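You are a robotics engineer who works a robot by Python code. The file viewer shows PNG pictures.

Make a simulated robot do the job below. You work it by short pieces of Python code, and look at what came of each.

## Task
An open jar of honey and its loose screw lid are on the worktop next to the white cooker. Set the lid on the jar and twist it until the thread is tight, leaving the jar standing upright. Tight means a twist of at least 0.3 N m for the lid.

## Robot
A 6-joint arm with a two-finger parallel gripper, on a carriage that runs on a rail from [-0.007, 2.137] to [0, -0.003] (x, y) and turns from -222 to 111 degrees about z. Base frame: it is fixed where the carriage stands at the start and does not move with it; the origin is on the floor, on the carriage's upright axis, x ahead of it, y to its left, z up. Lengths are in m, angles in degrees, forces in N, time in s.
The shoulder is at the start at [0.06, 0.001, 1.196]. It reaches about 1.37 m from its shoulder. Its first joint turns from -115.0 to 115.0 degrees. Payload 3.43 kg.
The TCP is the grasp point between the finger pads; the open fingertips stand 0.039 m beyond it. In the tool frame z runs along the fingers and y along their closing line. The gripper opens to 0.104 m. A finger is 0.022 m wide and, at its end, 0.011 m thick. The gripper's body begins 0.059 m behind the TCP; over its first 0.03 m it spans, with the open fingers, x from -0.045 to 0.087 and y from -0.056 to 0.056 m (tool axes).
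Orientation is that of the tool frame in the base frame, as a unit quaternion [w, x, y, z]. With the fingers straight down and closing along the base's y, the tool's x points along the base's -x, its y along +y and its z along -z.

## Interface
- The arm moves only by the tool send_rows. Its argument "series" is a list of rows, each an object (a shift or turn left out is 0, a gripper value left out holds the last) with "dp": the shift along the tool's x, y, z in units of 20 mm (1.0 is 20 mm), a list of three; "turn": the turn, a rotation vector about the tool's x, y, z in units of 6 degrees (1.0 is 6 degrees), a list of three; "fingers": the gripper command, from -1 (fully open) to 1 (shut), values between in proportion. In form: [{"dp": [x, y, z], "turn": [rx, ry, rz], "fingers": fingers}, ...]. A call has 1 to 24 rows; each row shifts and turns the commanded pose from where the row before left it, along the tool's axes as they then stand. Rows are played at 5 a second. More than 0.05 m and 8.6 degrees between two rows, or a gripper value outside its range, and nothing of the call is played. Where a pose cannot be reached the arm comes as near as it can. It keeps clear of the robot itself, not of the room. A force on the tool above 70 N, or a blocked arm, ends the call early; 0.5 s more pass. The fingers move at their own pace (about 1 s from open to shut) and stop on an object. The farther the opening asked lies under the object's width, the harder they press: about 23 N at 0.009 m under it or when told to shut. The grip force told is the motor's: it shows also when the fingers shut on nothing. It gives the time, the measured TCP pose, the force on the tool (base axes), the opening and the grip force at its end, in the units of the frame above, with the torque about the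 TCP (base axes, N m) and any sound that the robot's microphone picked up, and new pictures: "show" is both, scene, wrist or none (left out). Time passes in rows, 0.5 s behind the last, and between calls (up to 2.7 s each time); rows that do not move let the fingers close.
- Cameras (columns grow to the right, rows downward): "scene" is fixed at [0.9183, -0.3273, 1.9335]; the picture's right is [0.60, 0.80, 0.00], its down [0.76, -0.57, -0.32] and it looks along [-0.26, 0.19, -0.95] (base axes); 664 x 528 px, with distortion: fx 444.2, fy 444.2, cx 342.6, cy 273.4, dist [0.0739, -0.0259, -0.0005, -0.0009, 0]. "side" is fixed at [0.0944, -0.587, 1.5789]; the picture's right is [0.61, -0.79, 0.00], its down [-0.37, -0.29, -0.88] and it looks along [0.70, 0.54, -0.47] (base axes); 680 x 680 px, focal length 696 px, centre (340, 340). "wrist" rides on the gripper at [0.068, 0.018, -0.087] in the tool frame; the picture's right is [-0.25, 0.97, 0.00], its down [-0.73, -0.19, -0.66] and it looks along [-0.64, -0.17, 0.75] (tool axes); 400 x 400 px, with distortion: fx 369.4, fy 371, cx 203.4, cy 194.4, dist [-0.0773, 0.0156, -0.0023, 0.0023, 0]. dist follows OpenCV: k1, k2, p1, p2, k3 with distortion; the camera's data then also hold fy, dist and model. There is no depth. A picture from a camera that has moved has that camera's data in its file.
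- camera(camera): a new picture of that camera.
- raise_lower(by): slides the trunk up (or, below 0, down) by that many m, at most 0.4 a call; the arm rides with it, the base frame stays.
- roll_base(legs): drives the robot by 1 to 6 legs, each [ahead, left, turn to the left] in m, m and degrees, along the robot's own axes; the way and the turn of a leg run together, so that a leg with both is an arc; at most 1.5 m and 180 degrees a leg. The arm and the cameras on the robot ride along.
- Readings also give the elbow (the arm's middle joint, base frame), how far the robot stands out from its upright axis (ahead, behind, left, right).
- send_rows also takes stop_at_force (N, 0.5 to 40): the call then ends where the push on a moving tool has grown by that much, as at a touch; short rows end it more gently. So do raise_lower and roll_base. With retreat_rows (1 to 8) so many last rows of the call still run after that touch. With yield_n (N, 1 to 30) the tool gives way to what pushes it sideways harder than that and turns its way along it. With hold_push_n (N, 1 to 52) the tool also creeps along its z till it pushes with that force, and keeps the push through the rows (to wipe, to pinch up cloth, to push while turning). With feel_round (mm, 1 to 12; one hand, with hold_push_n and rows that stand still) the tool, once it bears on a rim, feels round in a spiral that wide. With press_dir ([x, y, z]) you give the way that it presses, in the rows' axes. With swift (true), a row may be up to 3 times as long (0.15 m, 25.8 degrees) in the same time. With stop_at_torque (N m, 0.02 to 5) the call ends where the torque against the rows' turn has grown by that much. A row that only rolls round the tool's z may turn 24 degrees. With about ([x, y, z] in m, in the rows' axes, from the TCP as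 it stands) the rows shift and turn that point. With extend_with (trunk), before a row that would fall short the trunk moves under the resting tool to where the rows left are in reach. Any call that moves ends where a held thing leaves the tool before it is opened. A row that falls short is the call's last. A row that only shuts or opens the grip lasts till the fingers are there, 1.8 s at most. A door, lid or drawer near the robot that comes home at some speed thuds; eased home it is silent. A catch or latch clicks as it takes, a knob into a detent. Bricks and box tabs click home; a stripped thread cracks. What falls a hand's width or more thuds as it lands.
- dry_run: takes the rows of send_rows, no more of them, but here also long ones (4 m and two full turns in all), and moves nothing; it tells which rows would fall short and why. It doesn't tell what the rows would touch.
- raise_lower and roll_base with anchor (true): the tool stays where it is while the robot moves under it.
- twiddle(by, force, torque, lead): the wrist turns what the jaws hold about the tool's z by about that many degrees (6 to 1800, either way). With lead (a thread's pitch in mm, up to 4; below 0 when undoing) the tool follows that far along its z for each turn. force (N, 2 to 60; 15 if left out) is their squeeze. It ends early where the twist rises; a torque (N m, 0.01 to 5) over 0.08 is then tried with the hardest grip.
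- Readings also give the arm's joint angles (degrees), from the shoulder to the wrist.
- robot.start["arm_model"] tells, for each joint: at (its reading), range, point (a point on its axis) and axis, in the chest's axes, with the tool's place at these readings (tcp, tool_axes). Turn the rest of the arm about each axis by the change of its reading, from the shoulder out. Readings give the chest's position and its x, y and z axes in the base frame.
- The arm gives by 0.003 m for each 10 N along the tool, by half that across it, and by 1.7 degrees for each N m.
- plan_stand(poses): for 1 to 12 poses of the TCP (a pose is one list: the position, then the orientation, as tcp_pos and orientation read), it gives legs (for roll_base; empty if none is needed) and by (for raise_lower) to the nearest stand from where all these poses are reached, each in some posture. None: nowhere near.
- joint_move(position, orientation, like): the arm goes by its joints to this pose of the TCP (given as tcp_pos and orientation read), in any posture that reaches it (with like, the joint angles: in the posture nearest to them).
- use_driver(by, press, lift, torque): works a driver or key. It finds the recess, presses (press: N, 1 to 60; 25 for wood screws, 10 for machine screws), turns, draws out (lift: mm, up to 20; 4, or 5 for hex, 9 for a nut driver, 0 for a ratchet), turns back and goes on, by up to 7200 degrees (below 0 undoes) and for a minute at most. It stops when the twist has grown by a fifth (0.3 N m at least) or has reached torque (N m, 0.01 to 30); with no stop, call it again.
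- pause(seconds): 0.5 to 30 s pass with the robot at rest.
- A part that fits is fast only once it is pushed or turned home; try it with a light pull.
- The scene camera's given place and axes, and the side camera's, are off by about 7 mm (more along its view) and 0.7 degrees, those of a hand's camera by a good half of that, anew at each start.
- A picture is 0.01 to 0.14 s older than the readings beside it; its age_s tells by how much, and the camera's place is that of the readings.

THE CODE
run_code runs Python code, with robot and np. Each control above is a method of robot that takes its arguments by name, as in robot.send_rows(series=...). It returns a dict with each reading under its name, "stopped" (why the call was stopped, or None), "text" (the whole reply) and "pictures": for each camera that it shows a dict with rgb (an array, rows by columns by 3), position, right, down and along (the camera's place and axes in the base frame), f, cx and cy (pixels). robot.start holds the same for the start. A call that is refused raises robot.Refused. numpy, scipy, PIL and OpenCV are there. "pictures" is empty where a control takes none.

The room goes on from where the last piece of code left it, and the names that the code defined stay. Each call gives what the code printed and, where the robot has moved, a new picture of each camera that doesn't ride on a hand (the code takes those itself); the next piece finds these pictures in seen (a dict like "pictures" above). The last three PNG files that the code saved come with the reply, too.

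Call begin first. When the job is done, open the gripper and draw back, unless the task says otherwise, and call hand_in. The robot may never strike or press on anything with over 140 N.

Request:
begin()

```text
The code runs in /workdir/runs/start0.
time_s: 0.0
tcp_pos: [0.3911, -0.0438, 1.3158]
orientation: [-0.002, 0.061, 0.998, -0.001]
wrist_force: [-1.2, 0.7, 0.1]
wrist_torque: [0.04, -0.02, 0.01]
width: 0.1037
grip_force: 0.0
joint angles: [7.6, -0.4, 0.0, 146.7, -0.1, 34.0, -0.5]
elbow: [0.1015, -0.0047, 1.886]
trunk travel left (down, up): [-0.811, 0.179]
robot x, y, heading: [-0.0037, 0.0001, -0.0]
stands out: [0.457, 0.285, 2.367, 0.247]
chest position: [0.0006, 0.0003, 1.1949]
chest axes: [[1.0, 0.0, 0.0], [0.0, 1.0, 0.0], [0.0, 0.0, 1.0]]
at 0 s; pictures: scene, side
```

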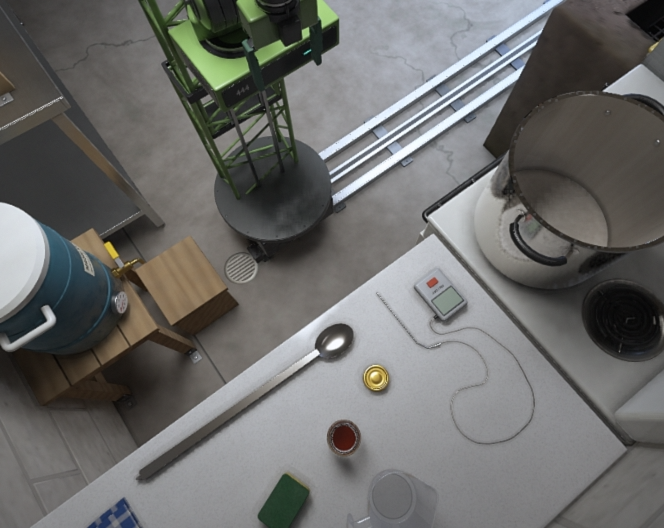

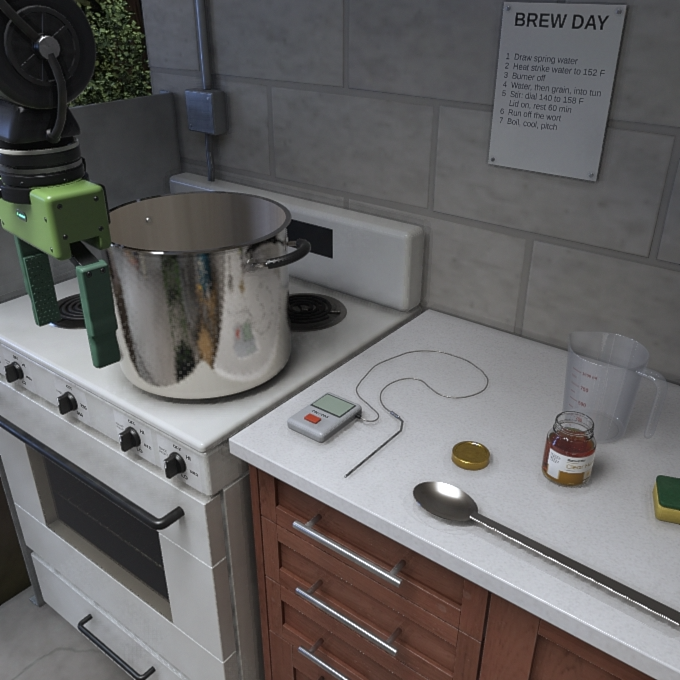

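```python
import cv2, json
from PIL import Image
s=robot.start
for k,v in s.items():
    if k!='pictures': print(k, v)
for k,p in s['pictures'].items():
    print(k,{a:b for a,b in p.items() if a!='rgb'}, p['rgb'].shape)
def crop(rgb,x0,y0,x1,y1,sc,name):
    im=Image.fromarray(rgb[y0:y1,x0:x1]).resize(((x1-x0)*sc,(y1-y0)*sc),Image.BICUBIC); im.save(name)
crop(s['pictures']['scene']['rgb'],300,340,440,480,6,'a.png')
crop(s['pictures']['side']['rgb'],430,380,630,510,5,'b.png')
w=robot.camera(camera='wrist')
print({a:b for a,b in w['pictures']['wrist'].items() if a!='rgb'})
Image.fromarray(w['pictures']['wrist']['rgb']).resize((800,800)).save('c.png')
```

```text
stopped None
text time_s: 0.0
tcp_pos: [0.3911, -0.0438, 1.3158]
orientation: [-0.002, 0.061, 0.998, -0.001]
wrist_force: [-1.2, 0.7, 0.1]
wrist_torque: [0.04, -0.02, 0.01]
width: 0.1037
grip_force: 0.0
joint angles: [7.6, -0.4, 0.0, 146.7, -0.1, 34.0, -0.5]
elbow: [0.1015, -0.0047, 1.886]
trunk travel left (down, up): [-0.811, 0.179]
robot x, y, heading: [-0.0037, 0.0001, -0.0]
stands out: [0.457, 0.285, 2.367, 0.247]
chest position: [0.0006, 0.0003, 1.1949]
chest axes: [[1.0, 0.0, 0.0], [0.0, 1.0, 0.0], [0.0, 0.0, 1.0]]
time_s 0.0
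tcp_pos [0.3911, -0.0438, 1.3158]
orientation [-0.002, 0.061, 0.998, -0.001]
wrist_force [-1.2, 0.7, 0.1]
wrist_torque [0.04, -0.02, 0.01]
width 0.1037
grip_force 0.0
joint angles [7.6, -0.4, 0.0, 146.7, -0.1, 34.0, -0.5]
elbow [0.1015, -0.0047, 1.886]
trunk travel left (down, up) [-0.811, 0.179]
robot x, y, heading [-0.0037, 0.0001, -0.0]
stands out [0.457, 0.285, 2.367, 0.247]
chest position [0.0006, 0.0003, 1.1949]
chest axes [[1.0, 0.0, 0.0], [0.0, 1.0, 0.0], [0.0, 0.0, 1.0]]
arm_model {'at': [7.58, -0.41, 0.0, 146.68, -0.14, 34.0, -0.45], 'range': [[-112.0, 112.0], [-18.0, 155.0], [0.0, 0.0], [2.0, 147.0], [-164.0, 164.0], [-115.0, 115.0], [-172.0, 172.0]], 'point': [[0.06, 0.0, -0.1], [0.06, 0.0, 0.0], [0.0585, 0.0002, 0.207], [0.1011, -0.0055, 0.6903], [0.2204, -0.0213, 0.5937], [0.3926, -0.0442, 0.3335], [0.3923, -0.0443, 0.2635]], 'axis': [[0.0, 0.0, -1.0], [0.1319, 0.9913, 0.0], [0.0, 0.0, 0.0], [0.1319, 0.9913, 0.0], [0.5504, -0.0732, -0.8317], [0.1298, 0.9915, -0.0014], [-0.0049, -0.0007, -1.0]], 'slides': [False, False, False, False, False, False, False], 'tcp': [0.3915, -0.0444, 0.119], 'tool_axes': [[-0.9925, 0.1221, 0.0047], [0.122, 0.9925, -0.0013], [-0.0049, -0.0007, -1.0]]}
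scene {'position': array([ 0.9183, -0.3273,  1.9335]), 'right': array([0.5976, 0.8018, 0.    ]), 'down': array([ 0.7598, -0.5662, -0.3196]), 'along': array([-0.2562,  0.191 , -0.9476]), 'f': 444.2, 'cx': 342.6, 'cy': 273.4, 'fy': 444.2, 'dist': array([ 0.0739, -0.0259, -0.0005, -0.0009,  0.    ]), 'model': 'radial', 'age_s': 0.101} (528, 664, 3)
wrist {'position': array([ 0.3261, -0.018 ,  1.4017]), 'right': array([ 0.3702,  0.9289, -0.0037]), 'down': array([ 0.7041, -0.278 ,  0.6533]), 'along': array([ 0.6059, -0.2445, -0.757 ]), 'f': 369.4, 'cx': 203.4, 'cy': 194.4, 'fy': 371.0, 'dist': array([-0.0773,  0.0156, -0.0023,  0.0023,  0.    ]), 'model': 'radial', 'age_s': 0.021} (400, 400, 3)
side {'position': array([ 0.0944, -0.587 ,  1.5789]), 'right': array([ 0.6131, -0.79  ,  0.    ]), 'down': array([-0.3729, -0.2894, -0.8816]), 'along': array([ 0.6965,  0.5405, -0.472 ]), 'f': 695.8, 'cx': 340.0, 'cy': 340.0, 'age_s': 0.041} (680, 680, 3)
{'position': array([ 0.3261, -0.018 ,  1.4017]), 'right': array([ 0.3702,  0.9289, -0.0037]), 'down': array([ 0.7041, -0.278 ,  0.6533]), 'along': array([ 0.6059, -0.2445, -0.757 ]), 'f': 369.4, 'cx': 203.4, 'cy': 194.4, 'fy': 371.0, 'dist': array([-0.0773,  0.0156, -0.0023,  0.0023,  0.    ]), 'model': 'radial', 'age_s': 0.021}
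at 0 s; pictures: a.png, b.png, c.png
```

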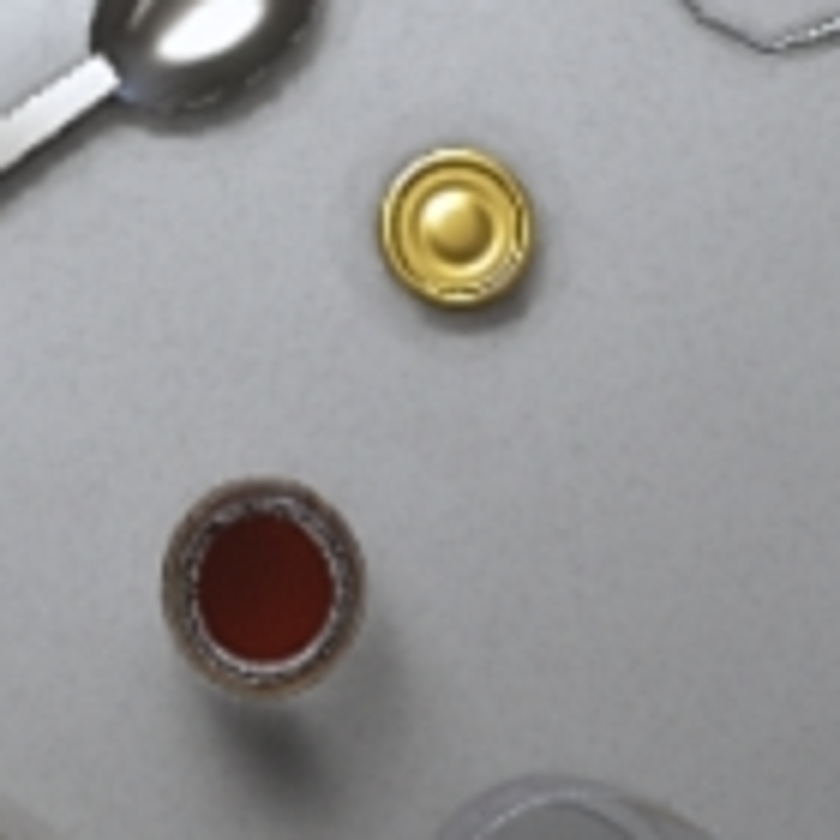

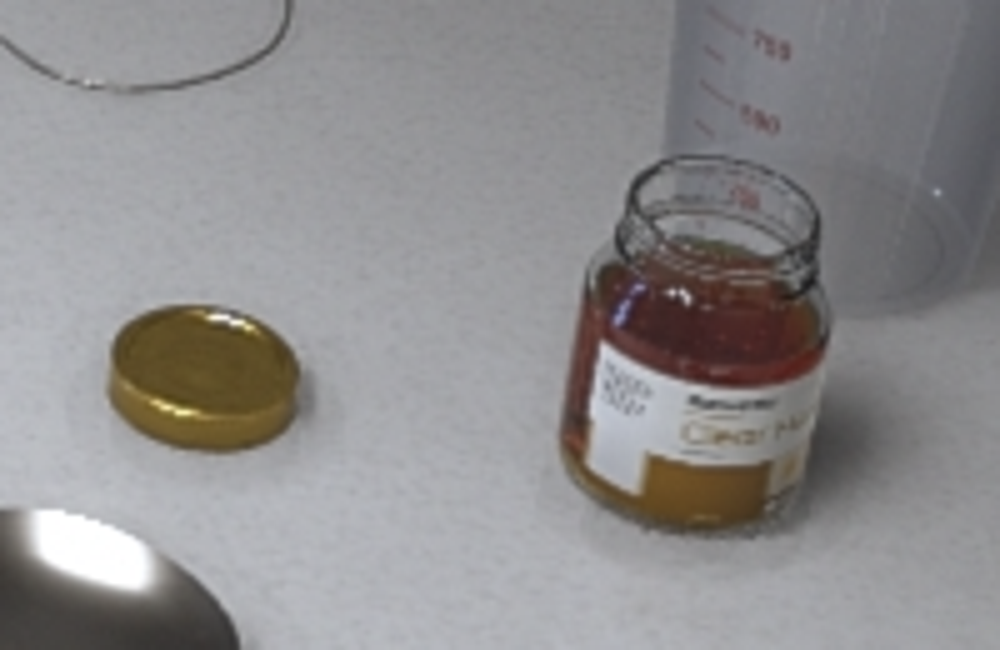

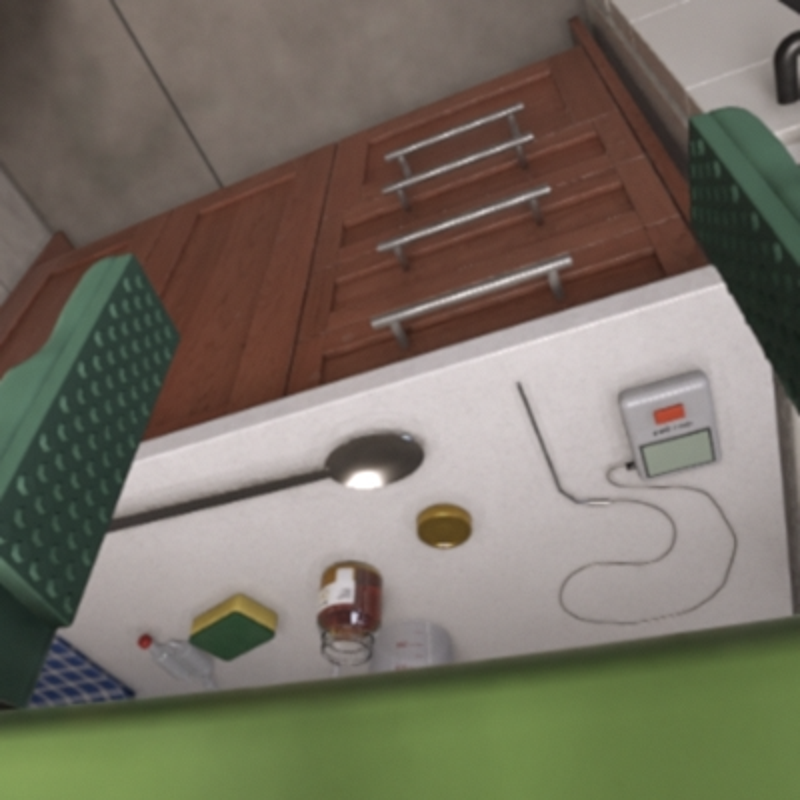

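```python
from scipy.spatial.transform import Rotation as Rot
from scipy.optimize import least_squares
def Kd(p):
    K=np.array([[p['f'],0,p['cx']],[0,p.get('fy',p['f']),p['cy']],[0,0,1.]])
    d=np.array(p.get('dist',np.zeros(5)),float)
    return K,d
def Rc(p):
    R=np.array([p['right'],p['down'],p['along']],float)
    u,_,vt=np.linalg.svd(R); return u@vt
def ray(p,u,v):
    K,d=Kd(p)
    x=cv2.undistortPoints(np.array([[[u,v]]],float),K,d)[0,0]
    r=Rc(p).T@np.array([x[0],x[1],1.]); return np.array(p['position']),r/np.linalg.norm(r)
def proj(p,X):
    K,d=Kd(p); X=np.atleast_2d(X).astype(float)
    Xc=(X-np.array(p['position']))@Rc(p).T
    return cv2.projectPoints(Xc,np.zeros(3),np.zeros(3),K,d)[0][:,0]
def tri(rs):
    A=np.zeros((3,3));b=np.zeros(3)
    for o,r in rs:
        M=np.eye(3)-np.outer(r,r);A+=M;b+=M@o
    X=np.linalg.solve(A,b)
    return X,[np.linalg.norm(np.cross(X-o,r)) for o,r in rs]
def onz(p,u,v,z):
    o,r=ray(p,u,v); return o+r*(z-o[2])/r[2]
P0=s['pictures']; W0=w['pictures']['wrist']
print('lid',tri([ray(P0['scene'],300+457/6-.5,340+226/6-.5),ray(P0['side'],430+205/5-.5,380+360/5-.5),ray(W0,222,265)]))
print('jar top',tri([ray(P0['scene'],300+265/6-.5,340+590/6-.5),ray(P0['side'],430+722/5-.5,380+212/5-.5),ray(W0,173.5,325)]))
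print('probe tip',tri([ray(P0['scene'],377,293),ray(P0['side'],346,476),ray(W0,259.5,191)]))
print('corner',tri([ray(P0['scene'],434,235),ray(P0['side'],230,440),ray(W0,357,133)]))
print('back corner',tri([ray(P0['scene'],627,448),ray(P0['side'],428,310)]))
```

```text
lid (array([ 0.88949505, -0.21184902,  0.92913773]), [np.float64(0.005784389619051748), np.float64(0.008503403021741789), np.float64(0.0074269176807380925)])
jar top (array([ 0.94467539, -0.34072258,  1.00743716]), [np.float64(0.005500897915845005), np.float64(0.0074813840079857), np.float64(0.007470314877732359)])
probe tip (array([ 0.73801826, -0.08818898,  0.91836166]), [np.float64(0.006036246983016944), np.float64(0.008942525722068651), np.float64(0.006992147946795698)])
corner (array([0.69644458, 0.10409099, 0.91542889]), [np.float64(0.014842427550643904), np.float64(0.0024421354739309273), np.float64(0.015002892433115254)])
back corner (array([1.30708152, 0.11674665, 0.91315294]), [np.float64(0.007558965141536165), np.float64(0.007558965141536373)])
at 0 s; pictures: none, as the robot has not moved
```

```python
def q2R(q): return Rot.from_quat([q[1],q[2],q[3],q[0]]).as_matrix()
def R2q(R):
    x,y,z,w_=Rot.from_matrix(R).as_quat(); return [w_,x,y,z]
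RD=np.array([[-1,0,0],[0,1,0],[0,0,-1.]])
def Ryaw(a): return Rot.from_euler('z',a,degrees=True).as_matrix()@RD
last=dict(s)
def show(r):
    print({k:r[k] for k in ['time_s','tcp_pos','orientation','wrist_force','wrist_torque','width','grip_force','joint angles','stopped'] if k in r})
def mkrows(p0,R0,p1,R1,step=0.03,astep=7.0,fingers=None):
    p0=np.array(p0,float);p1=np.array(p1,float)
    rv=Rot.from_matrix(R0.T@R1).as_rotvec()
    n=int(max(1,np.ceil(np.linalg.norm(p1-p0)/step),np.ceil(np.degrees(np.linalg.norm(rv))/astep)))
    rows=[];R=R0.copy()
    for i in range(n):
        row={'dp':(R.T@((p1-p0)/n)/0.02).tolist(),'turn':(np.degrees(rv)/n/6).tolist()}
        if fingers is not None: row['fingers']=fingers
        rows.append(row);R=R@Rot.from_rotvec(rv/n).as_matrix()
    return rows
def send(rows,**kw):
    global last
    r=robot.send_rows(series=rows,**kw); last=r; return r
def goto(p,R=None,step=0.03,astep=7.0,fingers=None,**kw):
    R0=q2R(last['orientation'])
    if R is None: R=R0
    rows=mkrows(last['tcp_pos'],R0,p,R,step,astep,fingers)
    for i in range(0,len(rows),24):
        r=send(rows[i:i+24],**kw)
        if r['stopped']: print('STOPPED',r['stopped']); break
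    return r
def cam(c='wrist'):
    return robot.camera(camera=c)['pictures'][c]
def save(p,name,sc=2):
    h,w_=p['rgb'].shape[:2]
    Image.fromarray(p['rgb']).resize((w_*sc,h*sc),Image.BICUBIC).save(name)
rows=mkrows(last['tcp_pos'],q2R(last['orientation']),[0.78,-0.23,1.13],Ryaw(0))
print(robot.dry_run(series=rows)['text'])
r=goto([0.78,-0.23,1.13],Ryaw(0)); print(r['text'])
W1=cam(); save(W1,'a.png')
```

```text
every row is in reach
time_s: 3.7
tcp_pos: [0.7767, -0.2297, 1.1278]
orientation: [-0.001, 0.003, 1.0, 0.0]
wrist_force: [0.6, 0.0, 1.7]
wrist_torque: [0.0, -0.03, 0.03]
width: 0.1037
grip_force: 0.0
joint angles: [17.8, 38.8, 0.0, 108.6, -0.2, 32.9, -17.3]
elbow: [0.5068, -0.1411, 1.7026]
joints allow a turn about the tool's z of: [190.0, -150.0]
trunk travel left (down, up): [-0.811, 0.179]
robot x, y, heading: [-0.0037, 0.0001, -0.0]
stands out: [0.849, 0.285, 2.367, 0.297]
chest position: [0.0001, 0.0004, 1.195]
chest axes: [[1.0, 0.0, 0.0004], [0.0, 1.0, -0.0002], [-0.0004, 0.0002, 1.0]]
at 4 s; pictures: scene, side, a.png
```

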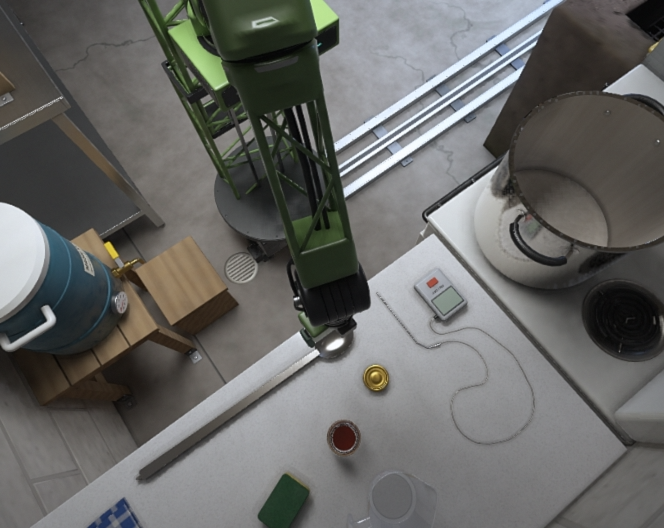

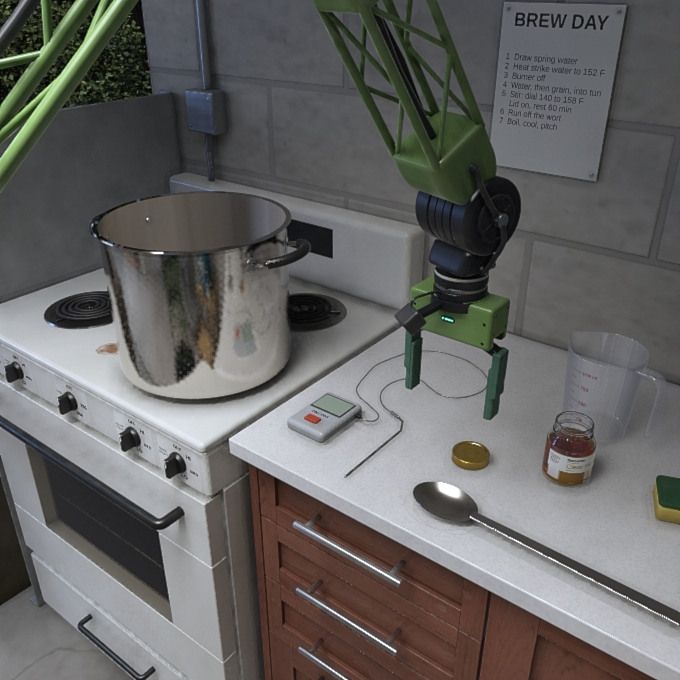

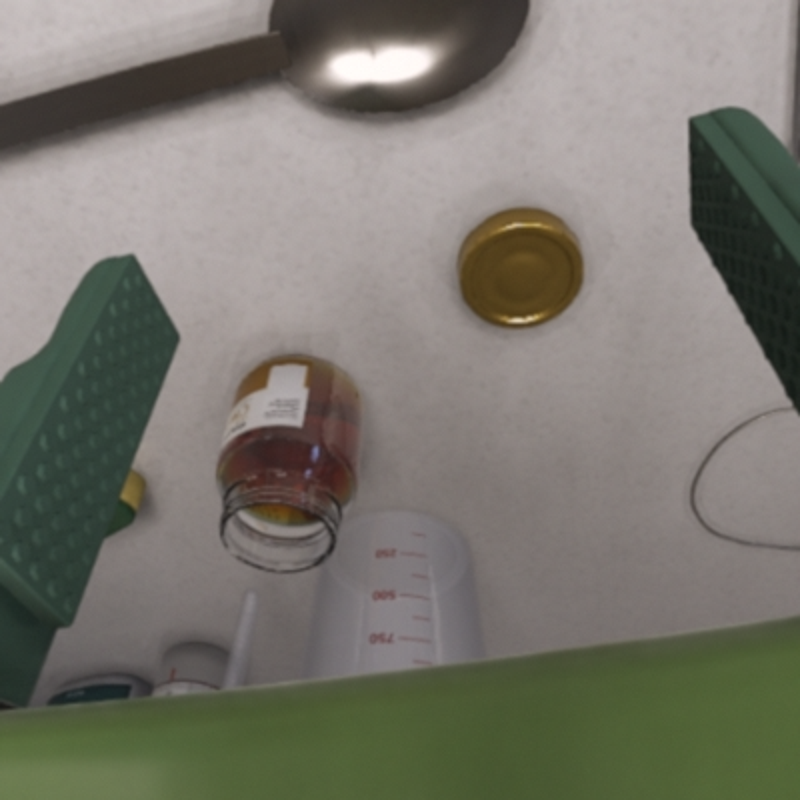

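```python
def settle(t=0.5):
    global last
    last=robot.pause(seconds=t); return last
views=[]
def snap(name=None):
    global last
    r=robot.camera(camera='wrist'); p=r['pictures']['wrist']
    p['tcp']=r.get('tcp_pos',last['tcp_pos']); p['q']=r.get('orientation',last['orientation'])
    views.append(p)
    if name: save(p,name)
    return p
show(settle()); snap()
print(robot.camera(camera='wrist').keys())
print(onz(W0,0,0,0) if False else '', 'jug', tri([ray(P0['scene'],403,510),ray(P0['side'],608,350)]))
goto([0.85,-0.212,1.03],Ryaw(0)); show(settle()); snap('a.png')
goto([0.85,-0.25,1.09],Ryaw(0)); 
goto([0.90,-0.34,1.09],Ryaw(0)); show(settle()); snap('b.png')
```

```text
{'time_s': 4.2, 'tcp_pos': [0.7783, -0.2296, 1.1274], 'orientation': [-0.002, -0.002, 1.0, -0.001], 'wrist_force': [-0.2, 0.6, 0.2], 'wrist_torque': [-0.02, -0.05, 0.02], 'width': 0.1037, 'grip_force': 0.1, 'joint angles': [17.8, 38.8, 0.0, 108.7, -0.2, 32.7, -17.8], 'stopped': None}
dict_keys(['stopped', 'text', 'taken', 'pictures'])
 jug (array([ 1.0940579 , -0.33106666,  1.05531374]), [np.float64(0.005600469849177637), np.float64(0.005600469849177671)])
{'time_s': 6.3, 'tcp_pos': [0.8505, -0.2128, 1.0315], 'orientation': [0.001, 0.003, 1.0, 0.004], 'wrist_force': [-0.2, 0.0, -0.3], 'wrist_torque': [0.04, -0.01, 0.01], 'width': 0.1037, 'grip_force': 0.1, 'joint angles': [15.2, 48.4, 0.0, 101.2, 0.7, 30.6, -15.4], 'stopped': None}
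{'time_s': 9.1, 'tcp_pos': [0.8903, -0.3232, 1.0896], 'orientation': [0.0, -0.001, 1.0, -0.002], 'wrist_force': [0.4, -0.2, 0.3], 'wrist_torque': [-0.01, 0.02, -0.02], 'width': 0.1037, 'grip_force': 0.0, 'joint angles': [21.2, 48.8, 0.0, 89.4, -0.4, 41.8, -21.1], 'stopped': None}
at 9 s; pictures: scene, side, a.png, b.png
```

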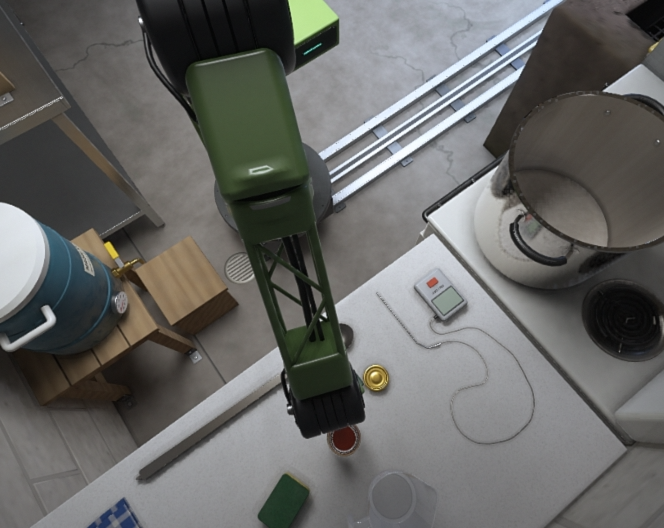

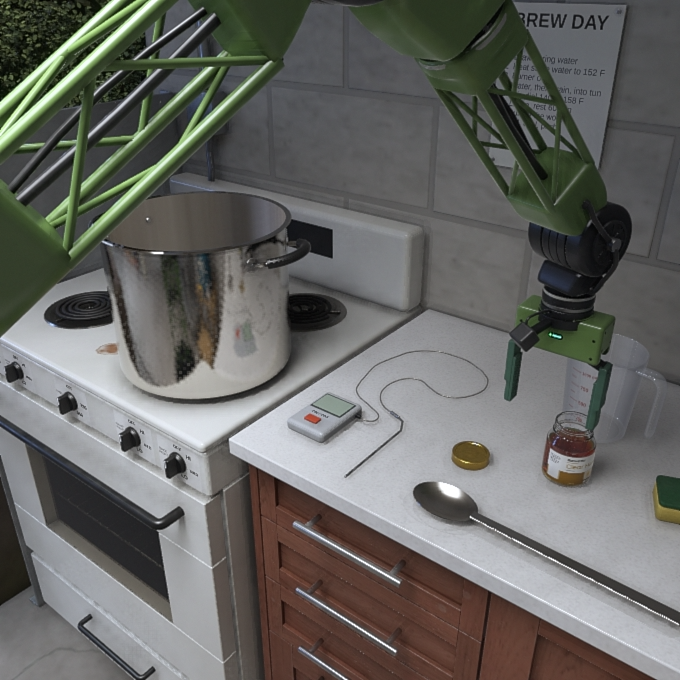

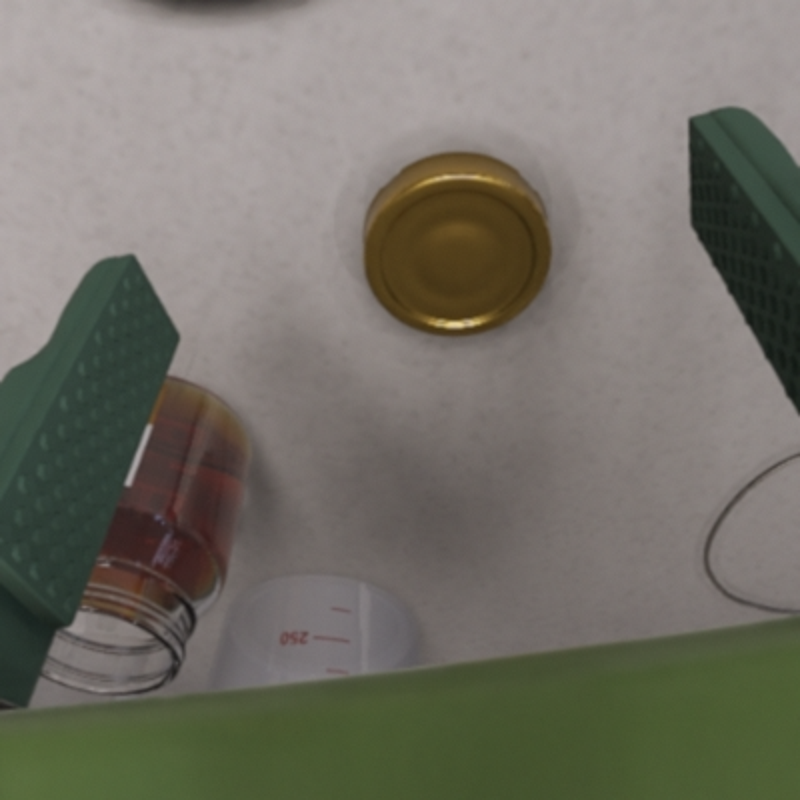

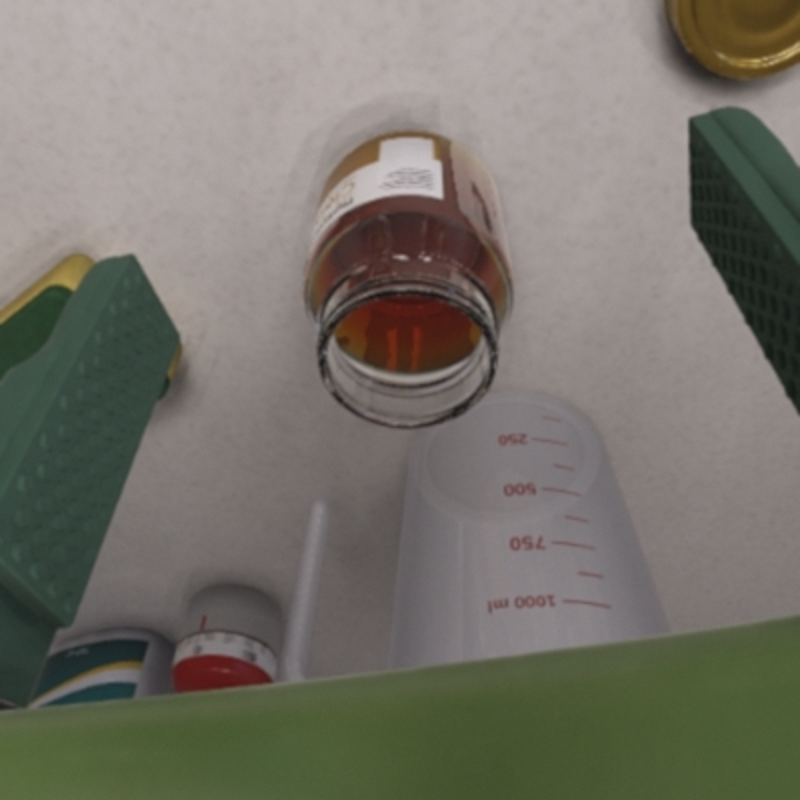

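```python
print(last['text'])
print(views[-1]['position'], np.array(last['tcp_pos'])+q2R(last['orientation'])@[0.068,0.018,-0.087])
r=goto([0.90,-0.34,1.09],Ryaw(0)); print(r['text']); print(settle()['text']); print(settle(1)['text'])
snap('a.png')
```

```text
time_s: 9.1
tcp_pos: [0.8903, -0.3232, 1.0896]
orientation: [0.0, -0.001, 1.0, -0.002]
wrist_force: [0.4, -0.2, 0.3]
mean force: [0.1, 0.26, -0.25]
wrist_torque: [-0.01, 0.02, -0.02]
width: 0.1037
grip_force: 0.0
joint angles: [21.2, 48.8, 0.0, 89.4, -0.4, 41.8, -21.1]
elbow: [0.571, -0.1996, 1.6168]
trunk travel left (down, up): [-0.811, 0.179]
robot x, y, heading: [-0.0037, 0.0001, -0.0]
stands out: [0.962, 0.285, 2.367, 0.389]
chest position: [0.0006, 0.0003, 1.1949]
chest axes: [[1.0, 0.0, 0.0], [0.0, 1.0, 0.0], [0.0, 0.0, 1.0]]
[ 0.8217 -0.3043  1.1759] [ 0.82226379 -0.30498818  1.17652758]
time_s: 9.3
tcp_pos: [0.8904, -0.3232, 1.0896]
orientation: [0.0, -0.001, 1.0, -0.002]
wrist_force: [-0.4, 0.0, 0.1]
wrist_torque: [0.0, 0.03, 0.0]
width: 0.1037
grip_force: 0.1
joint angles: [21.2, 48.8, 0.0, 89.4, -0.4, 41.8, -21.1]
elbow: [0.571, -0.1996, 1.6168]
out of reach, approached as far as the arm can: row 1 (row 1: the arm would meet the robot's body; short by 0.019 m and 0.0 degrees)
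joints allow a turn about the tool's z of: [190.0, -150.0]
trunk travel left (down, up): [-0.811, 0.179]
robot x, y, heading: [-0.0037, 0.0001, -0.0]
stands out: [0.962, 0.285, 2.367, 0.389]
chest position: [0.0006, 0.0003, 1.1949]
chest axes: [[1.0, 0.0, 0.0], [0.0, 1.0, 0.0], [0.0, 0.0, 1.0]]
time_s: 9.8
tcp_pos: [0.8904, -0.3232, 1.0896]
orientation: [0.0, -0.001, 1.0, -0.002]
wrist_force: [-0.9, -0.4, 0.2]
mean force: [-0.23, -0.05, 0.05]
wrist_torque: [0.0, 0.0, -0.03]
width: 0.1037
grip_force: 0.0
joint angles: [21.2, 48.8, 0.0, 89.4, -0.4, 41.8, -21.1]
elbow: [0.571, -0.1996, 1.6168]
trunk travel left (down, up): [-0.811, 0.179]
robot x, y, heading: [-0.0037, 0.0001, -0.0]
stands out: [0.962, 0.285, 2.367, 0.389]
chest position: [0.0006, 0.0003, 1.1949]
chest axes: [[1.0, 0.0, 0.0], [0.0, 1.0, 0.0], [0.0, 0.0, 1.0]]
time_s: 10.8
tcp_pos: [0.8904, -0.3232, 1.0896]
orientation: [0.0, -0.001, 1.0, -0.002]
wrist_force: [0.1, 0.1, 0.4]
mean force: [-0.1, 0.31, -0.38]
wrist_torque: [-0.02, -0.03, 0.02]
width: 0.1037
grip_force: 0.1
joint angles: [21.2, 48.8, 0.0, 89.4, -0.4, 41.8, -21.1]
elbow: [0.571, -0.1996, 1.6168]
trunk travel left (down, up): [-0.811, 0.179]
robot x, y, heading: [-0.0037, 0.0001, -0.0]
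stands out: [0.962, 0.285, 2.367, 0.389]
chest position: [0.0006, 0.0003, 1.1949]
chest axes: [[1.0, 0.0, 0.0], [0.0, 1.0, 0.0], [0.0, 0.0, 1.0]]
at 11 s; pictures: scene, side, a.png
```

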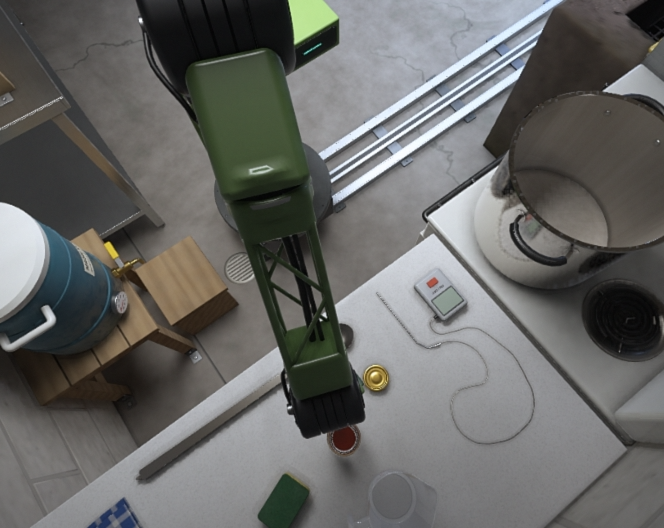

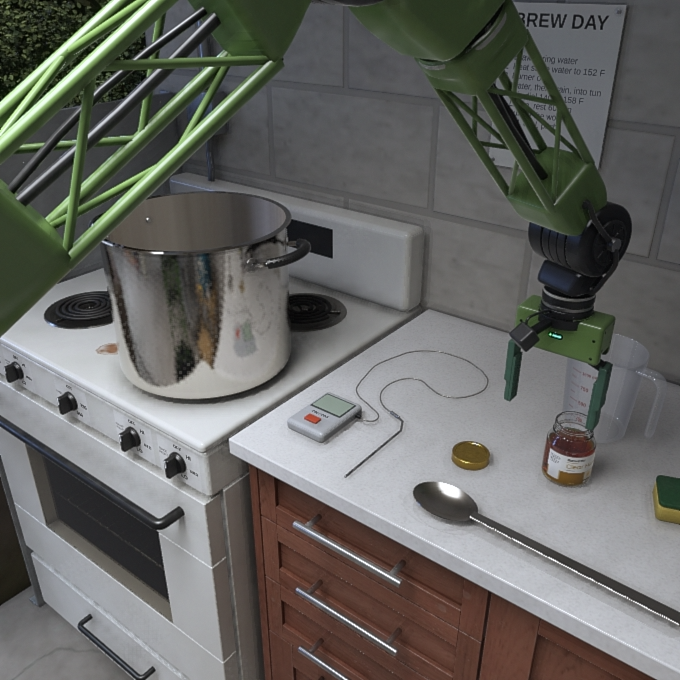

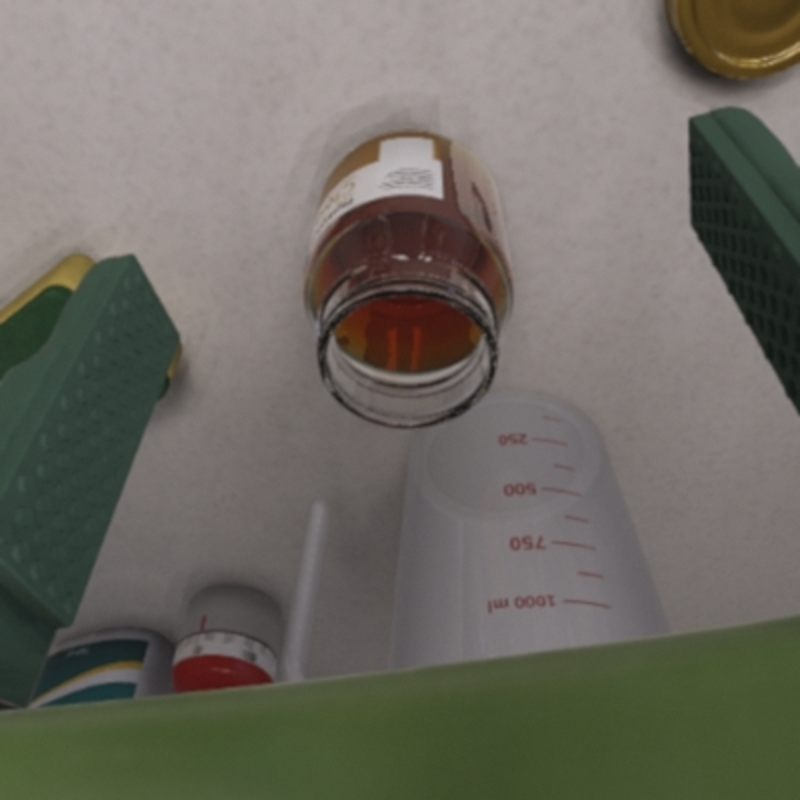

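```python
poses=[[0.889,-0.212,0.955]+R2q(Ryaw(0)),[0.945,-0.341,1.03]+R2q(Ryaw(0)),[0.945,-0.341,1.12]+R2q(Ryaw(0)),[0.945,-0.341,0.96]+R2q(Ryaw(0)),[0.945,-0.341,1.03]+R2q(Ryaw(120)),[0.945,-0.341,1.03]+R2q(Ryaw(-150))]
print(robot.plan_stand(poses=poses))
for tgt in ([0.945,-0.341,1.03],[0.889,-0.212,0.955],[0.945,-0.341,1.15]):
    print(tgt,robot.dry_run(series=mkrows(last['tcp_pos'],q2R(last['orientation']),tgt,Ryaw(0)))['text'])
```

```text
{'stopped': None, 'text': 'legs: []\nby: 0.0', 'legs': [], 'by': 0.0, 'pictures': {}}
[0.945, -0.341, 1.03] every row is in reach
[0.889, -0.212, 0.955] every row is in reach
[0.945, -0.341, 1.15] every row is in reach
at 11 s; pictures: scene, side
```

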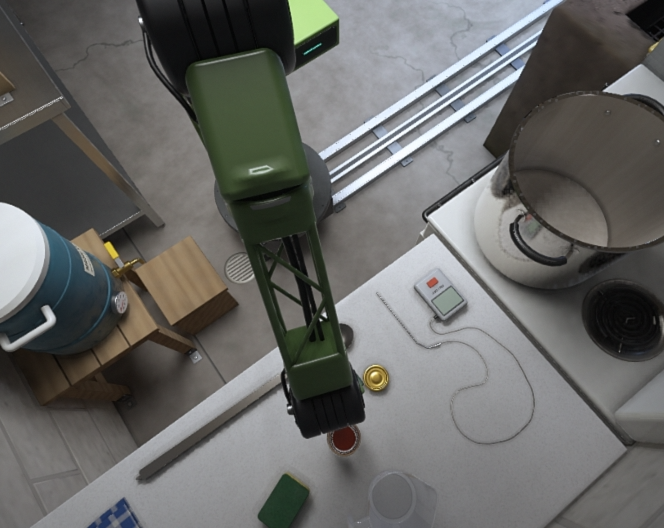

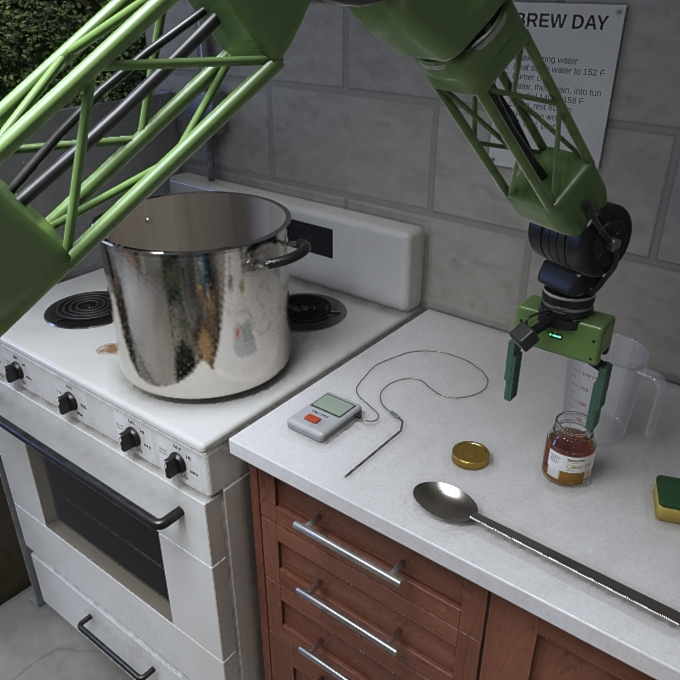

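```python
goto([0.87,-0.30,1.13],Ryaw(0))
r=robot.roll_base(legs=[[0,0,-15]],anchor=True); last=r; print(r['text'])
print(settle(1)['text'])
for tgt in ([0.945,-0.40,1.03],[0.889,-0.15,0.955],[0.90,-0.38,1.09]):
    print(tgt,robot.dry_run(series=mkrows(last['tcp_pos'],q2R(last['orientation']),tgt,Ryaw(0)))['text'])
```

```text
time_s: 14.5
tcp_pos: [0.8677, -0.3051, 1.1291]
orientation: [0.001, 0.006, 1.0, 0.001]
wrist_force: [0.5, -0.5, -0.9]
wrist_torque: [0.03, 0.01, 0.02]
width: 0.1037
grip_force: 0.0
joint angles: [4.3, 44.7, 0.0, 93.3, 0.1, 42.0, -19.2]
elbow: [0.546, -0.1887, 1.6553]
trunk travel left (down, up): [-0.811, 0.179]
robot x, y, heading: [-0.0022, 0.0001, -15.4]
stands out: [0.98, 0.769, 2.315, 0.261]
chest position: [0.0005, 0.0, 1.1949]
chest axes: [[0.9638, -0.2667, 0.0], [0.2667, 0.9638, 0.0002], [0.0, -0.0002, 1.0]]
time_s: 15.5
tcp_pos: [0.8673, -0.3062, 1.1274]
orientation: [0.001, 0.006, 1.0, 0.001]
wrist_force: [0.1, 0.3, 0.6]
mean force: [-0.35, 0.05, 0.28]
wrist_torque: [0.01, -0.04, 0.03]
width: 0.1037
grip_force: 0.1
joint angles: [4.3, 44.7, 0.0, 93.3, 0.1, 42.0, -19.2]
elbow: [0.5459, -0.1903, 1.6534]
trunk travel left (down, up): [-0.811, 0.179]
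robot x, y, heading: [-0.0022, 0.0001, -15.3]
stands out: [0.98, 0.768, 2.315, 0.261]
chest position: [0.0006, 0.0002, 1.1949]
chest axes: [[0.9639, -0.2663, 0.0], [0.2663, 0.9639, 0.0], [0.0, 0.0, 1.0]]
[0.945, -0.4, 1.03] every row is in reach
[0.889, -0.15, 0.955] every row is in reach
[0.9, -0.38, 1.09] every row is in reach
at 16 s; pictures: scene, side
```

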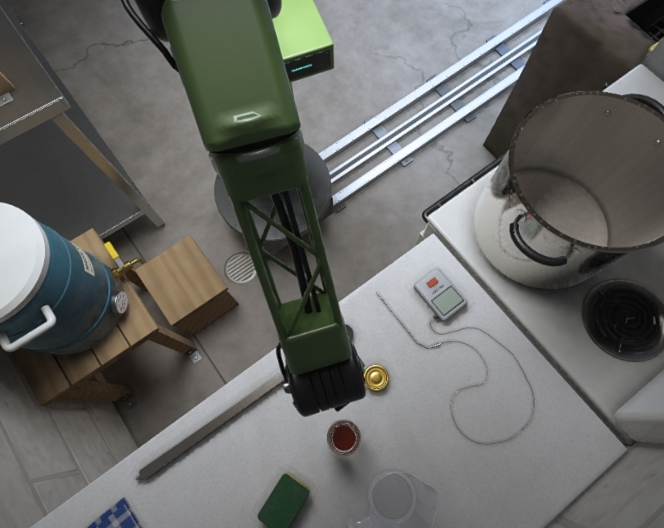

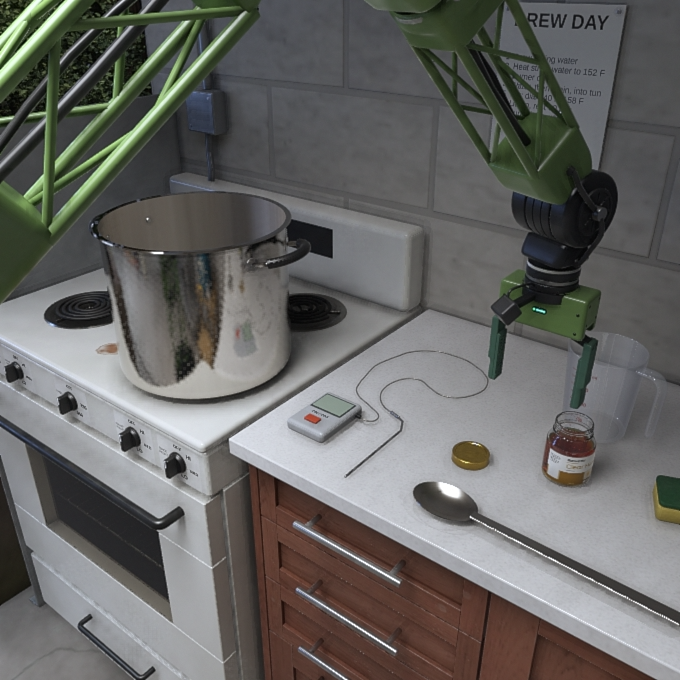

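```python
def send(rows,**kw):
    global last
    r=robot.send_rows(series=rows,**kw); last=r
    if 'out of reach' in r['text']: print([l for l in r['text'].split('\n') if 'reach' in l])
    return r
J=np.array([0.945,-0.341]); L=np.array([0.889,-0.212])
views=[]
for a,d,z in [(0,0.04,1.11),(-70,0.04,1.11),(0,0.0,1.11),(70,0.04,1.11),(130,0.0,1.12)]:
    u=Rot.from_euler('z',a,degrees=True).apply([0.966,-0.257,0])[:2]
    goto(list(J-d*u)+[z],Ryaw(a),astep=8); settle(0.8); p=snap(); p['kind']='jar'; show(last)
for a,d,z in [(130,0.03,1.11),(70,0.03,1.06),(0,0.03,1.06),(-70,0.03,1.07)]:
    u=Rot.from_euler('z',a,degrees=True).apply([0.966,-0.257,0])[:2]
    goto(list(L-d*u)+[z],Ryaw(a),astep=8); settle(0.8); p=snap(); p['kind']='lid'; show(last)
def sheet(ims,name,n=3):
    h,w_=ims[0].shape[:2]; m=(len(ims)+n-1)//n
    S=np.zeros((m*h,n*w_,3),np.uint8)
    for i,im in enumerate(ims): S[i//n*h:(i//n+1)*h,i%n*w_:(i%n+1)*w_]=im
    Image.fromarray(S).save(name)
sheet([v['rgb'] for v in views],'a.png')
```

```text
{'time_s': 17.2, 'tcp_pos': [0.9087, -0.3322, 1.1114], 'orientation': [0.0, 0.002, 1.0, 0.001], 'wrist_force': [0.7, 0.2, -0.1], 'wrist_torque': [-0.04, 0.03, -0.05], 'width': 0.1037, 'grip_force': 0.1, 'joint angles': [5.0, 48.6, 0.0, 86.2, 0.1, 45.3, -20.3], 'stopped': None}
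{'time_s': 20.2, 'tcp_pos': [0.9381, -0.2987, 1.1075], 'orientation': [-0.001, 0.57, 0.821, -0.001], 'wrist_force': [-0.1, 0.5, 0.6], 'wrist_torque': [0.04, 0.0, 0.04], 'width': 0.1037, 'grip_force': 0.1, 'joint angles': [2.4, 50.1, 0.0, 83.1, 0.0, 46.9, 51.8], 'stopped': None}
{'time_s': 23.1, 'tcp_pos': [0.946, -0.3413, 1.1118], 'orientation': [-0.001, 0.001, 1.0, 0.0], 'wrist_force': [0.2, 0.7, 0.0], 'wrist_torque': [-0.03, 0.02, -0.02], 'width': 0.1037, 'grip_force': 0.2, 'joint angles': [4.7, 51.4, 0.0, 79.3, 0.0, 49.5, -19.9], 'stopped': None}
{'time_s': 26.1, 'tcp_pos': [0.9227, -0.3732, 1.1089], 'orientation': [-0.001, -0.573, 0.82, 0.0], 'wrist_force': [-0.2, -0.3, -0.2], 'wrist_torque': [-0.01, -0.02, -0.01], 'width': 0.1037, 'grip_force': 0.2, 'joint angles': [7.1, 50.7, 0.0, 81.3, -0.1, 48.1, -92.4], 'stopped': None}
{'time_s': 28.9, 'tcp_pos': [0.947, -0.3422, 1.1218], 'orientation': [0.0, 0.907, -0.422, 0.0], 'wrist_force': [-1.0, 0.5, -0.1], 'wrist_torque': [0.03, -0.03, 0.0], 'width': 0.1037, 'grip_force': 0.0, 'joint angles': [4.8, 50.8, 0.0, 79.3, 0.1, 49.9, -150.4], 'stopped': None}
{'time_s': 30.9, 'tcp_pos': [0.9012, -0.2374, 1.1104], 'orientation': [0.0, 0.907, -0.422, 0.001], 'wrist_force': [0.5, -0.5, 0.5], 'wrist_torque': [0.01, 0.01, 0.0], 'width': 0.1037, 'grip_force': 0.0, 'joint angles': [-0.7, 46.3, 0.0, 92.1, 0.0, 41.4, -144.8], 'stopped': None}
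{'time_s': 33.8, 'tcp_pos': [0.8717, -0.2354, 1.0573], 'orientation': [0.0, -0.573, 0.82, -0.002], 'wrist_force': [-0.1, 0.2, 1.0], 'wrist_torque': [-0.02, 0.01, 0.01], 'width': 0.1037, 'grip_force': 0.0, 'joint angles': [-0.3, 47.7, 0.0, 97.6, -0.2, 34.4, -84.9], 'stopped': None}
{'time_s': 37.0, 'tcp_pos': [0.8573, -0.2039, 1.0612], 'orientation': [-0.001, 0.002, 1.0, 0.0], 'wrist_force': [-0.2, 0.7, -0.7], 'wrist_torque': [-0.02, 0.0, -0.03], 'width': 0.1037, 'grip_force': 0.1, 'joint angles': [-2.2, 46.6, 0.0, 100.4, 0.0, 33.2, -13.1], 'stopped': None}
{'time_s': 40.0, 'tcp_pos': [0.8874, -0.1847, 1.0707], 'orientation': [-0.001, 0.572, 0.82, 0.001], 'wrist_force': [-0.4, 1.3, -1.0], 'wrist_torque': [0.04, 0.01, 0.03], 'width': 0.1037, 'grip_force': 0.0, 'joint angles': [-3.9, 47.3, 0.0, 96.6, 0.4, 36.2, 57.8], 'stopped': None}
at 40 s; pictures: scene, side, a.png
```

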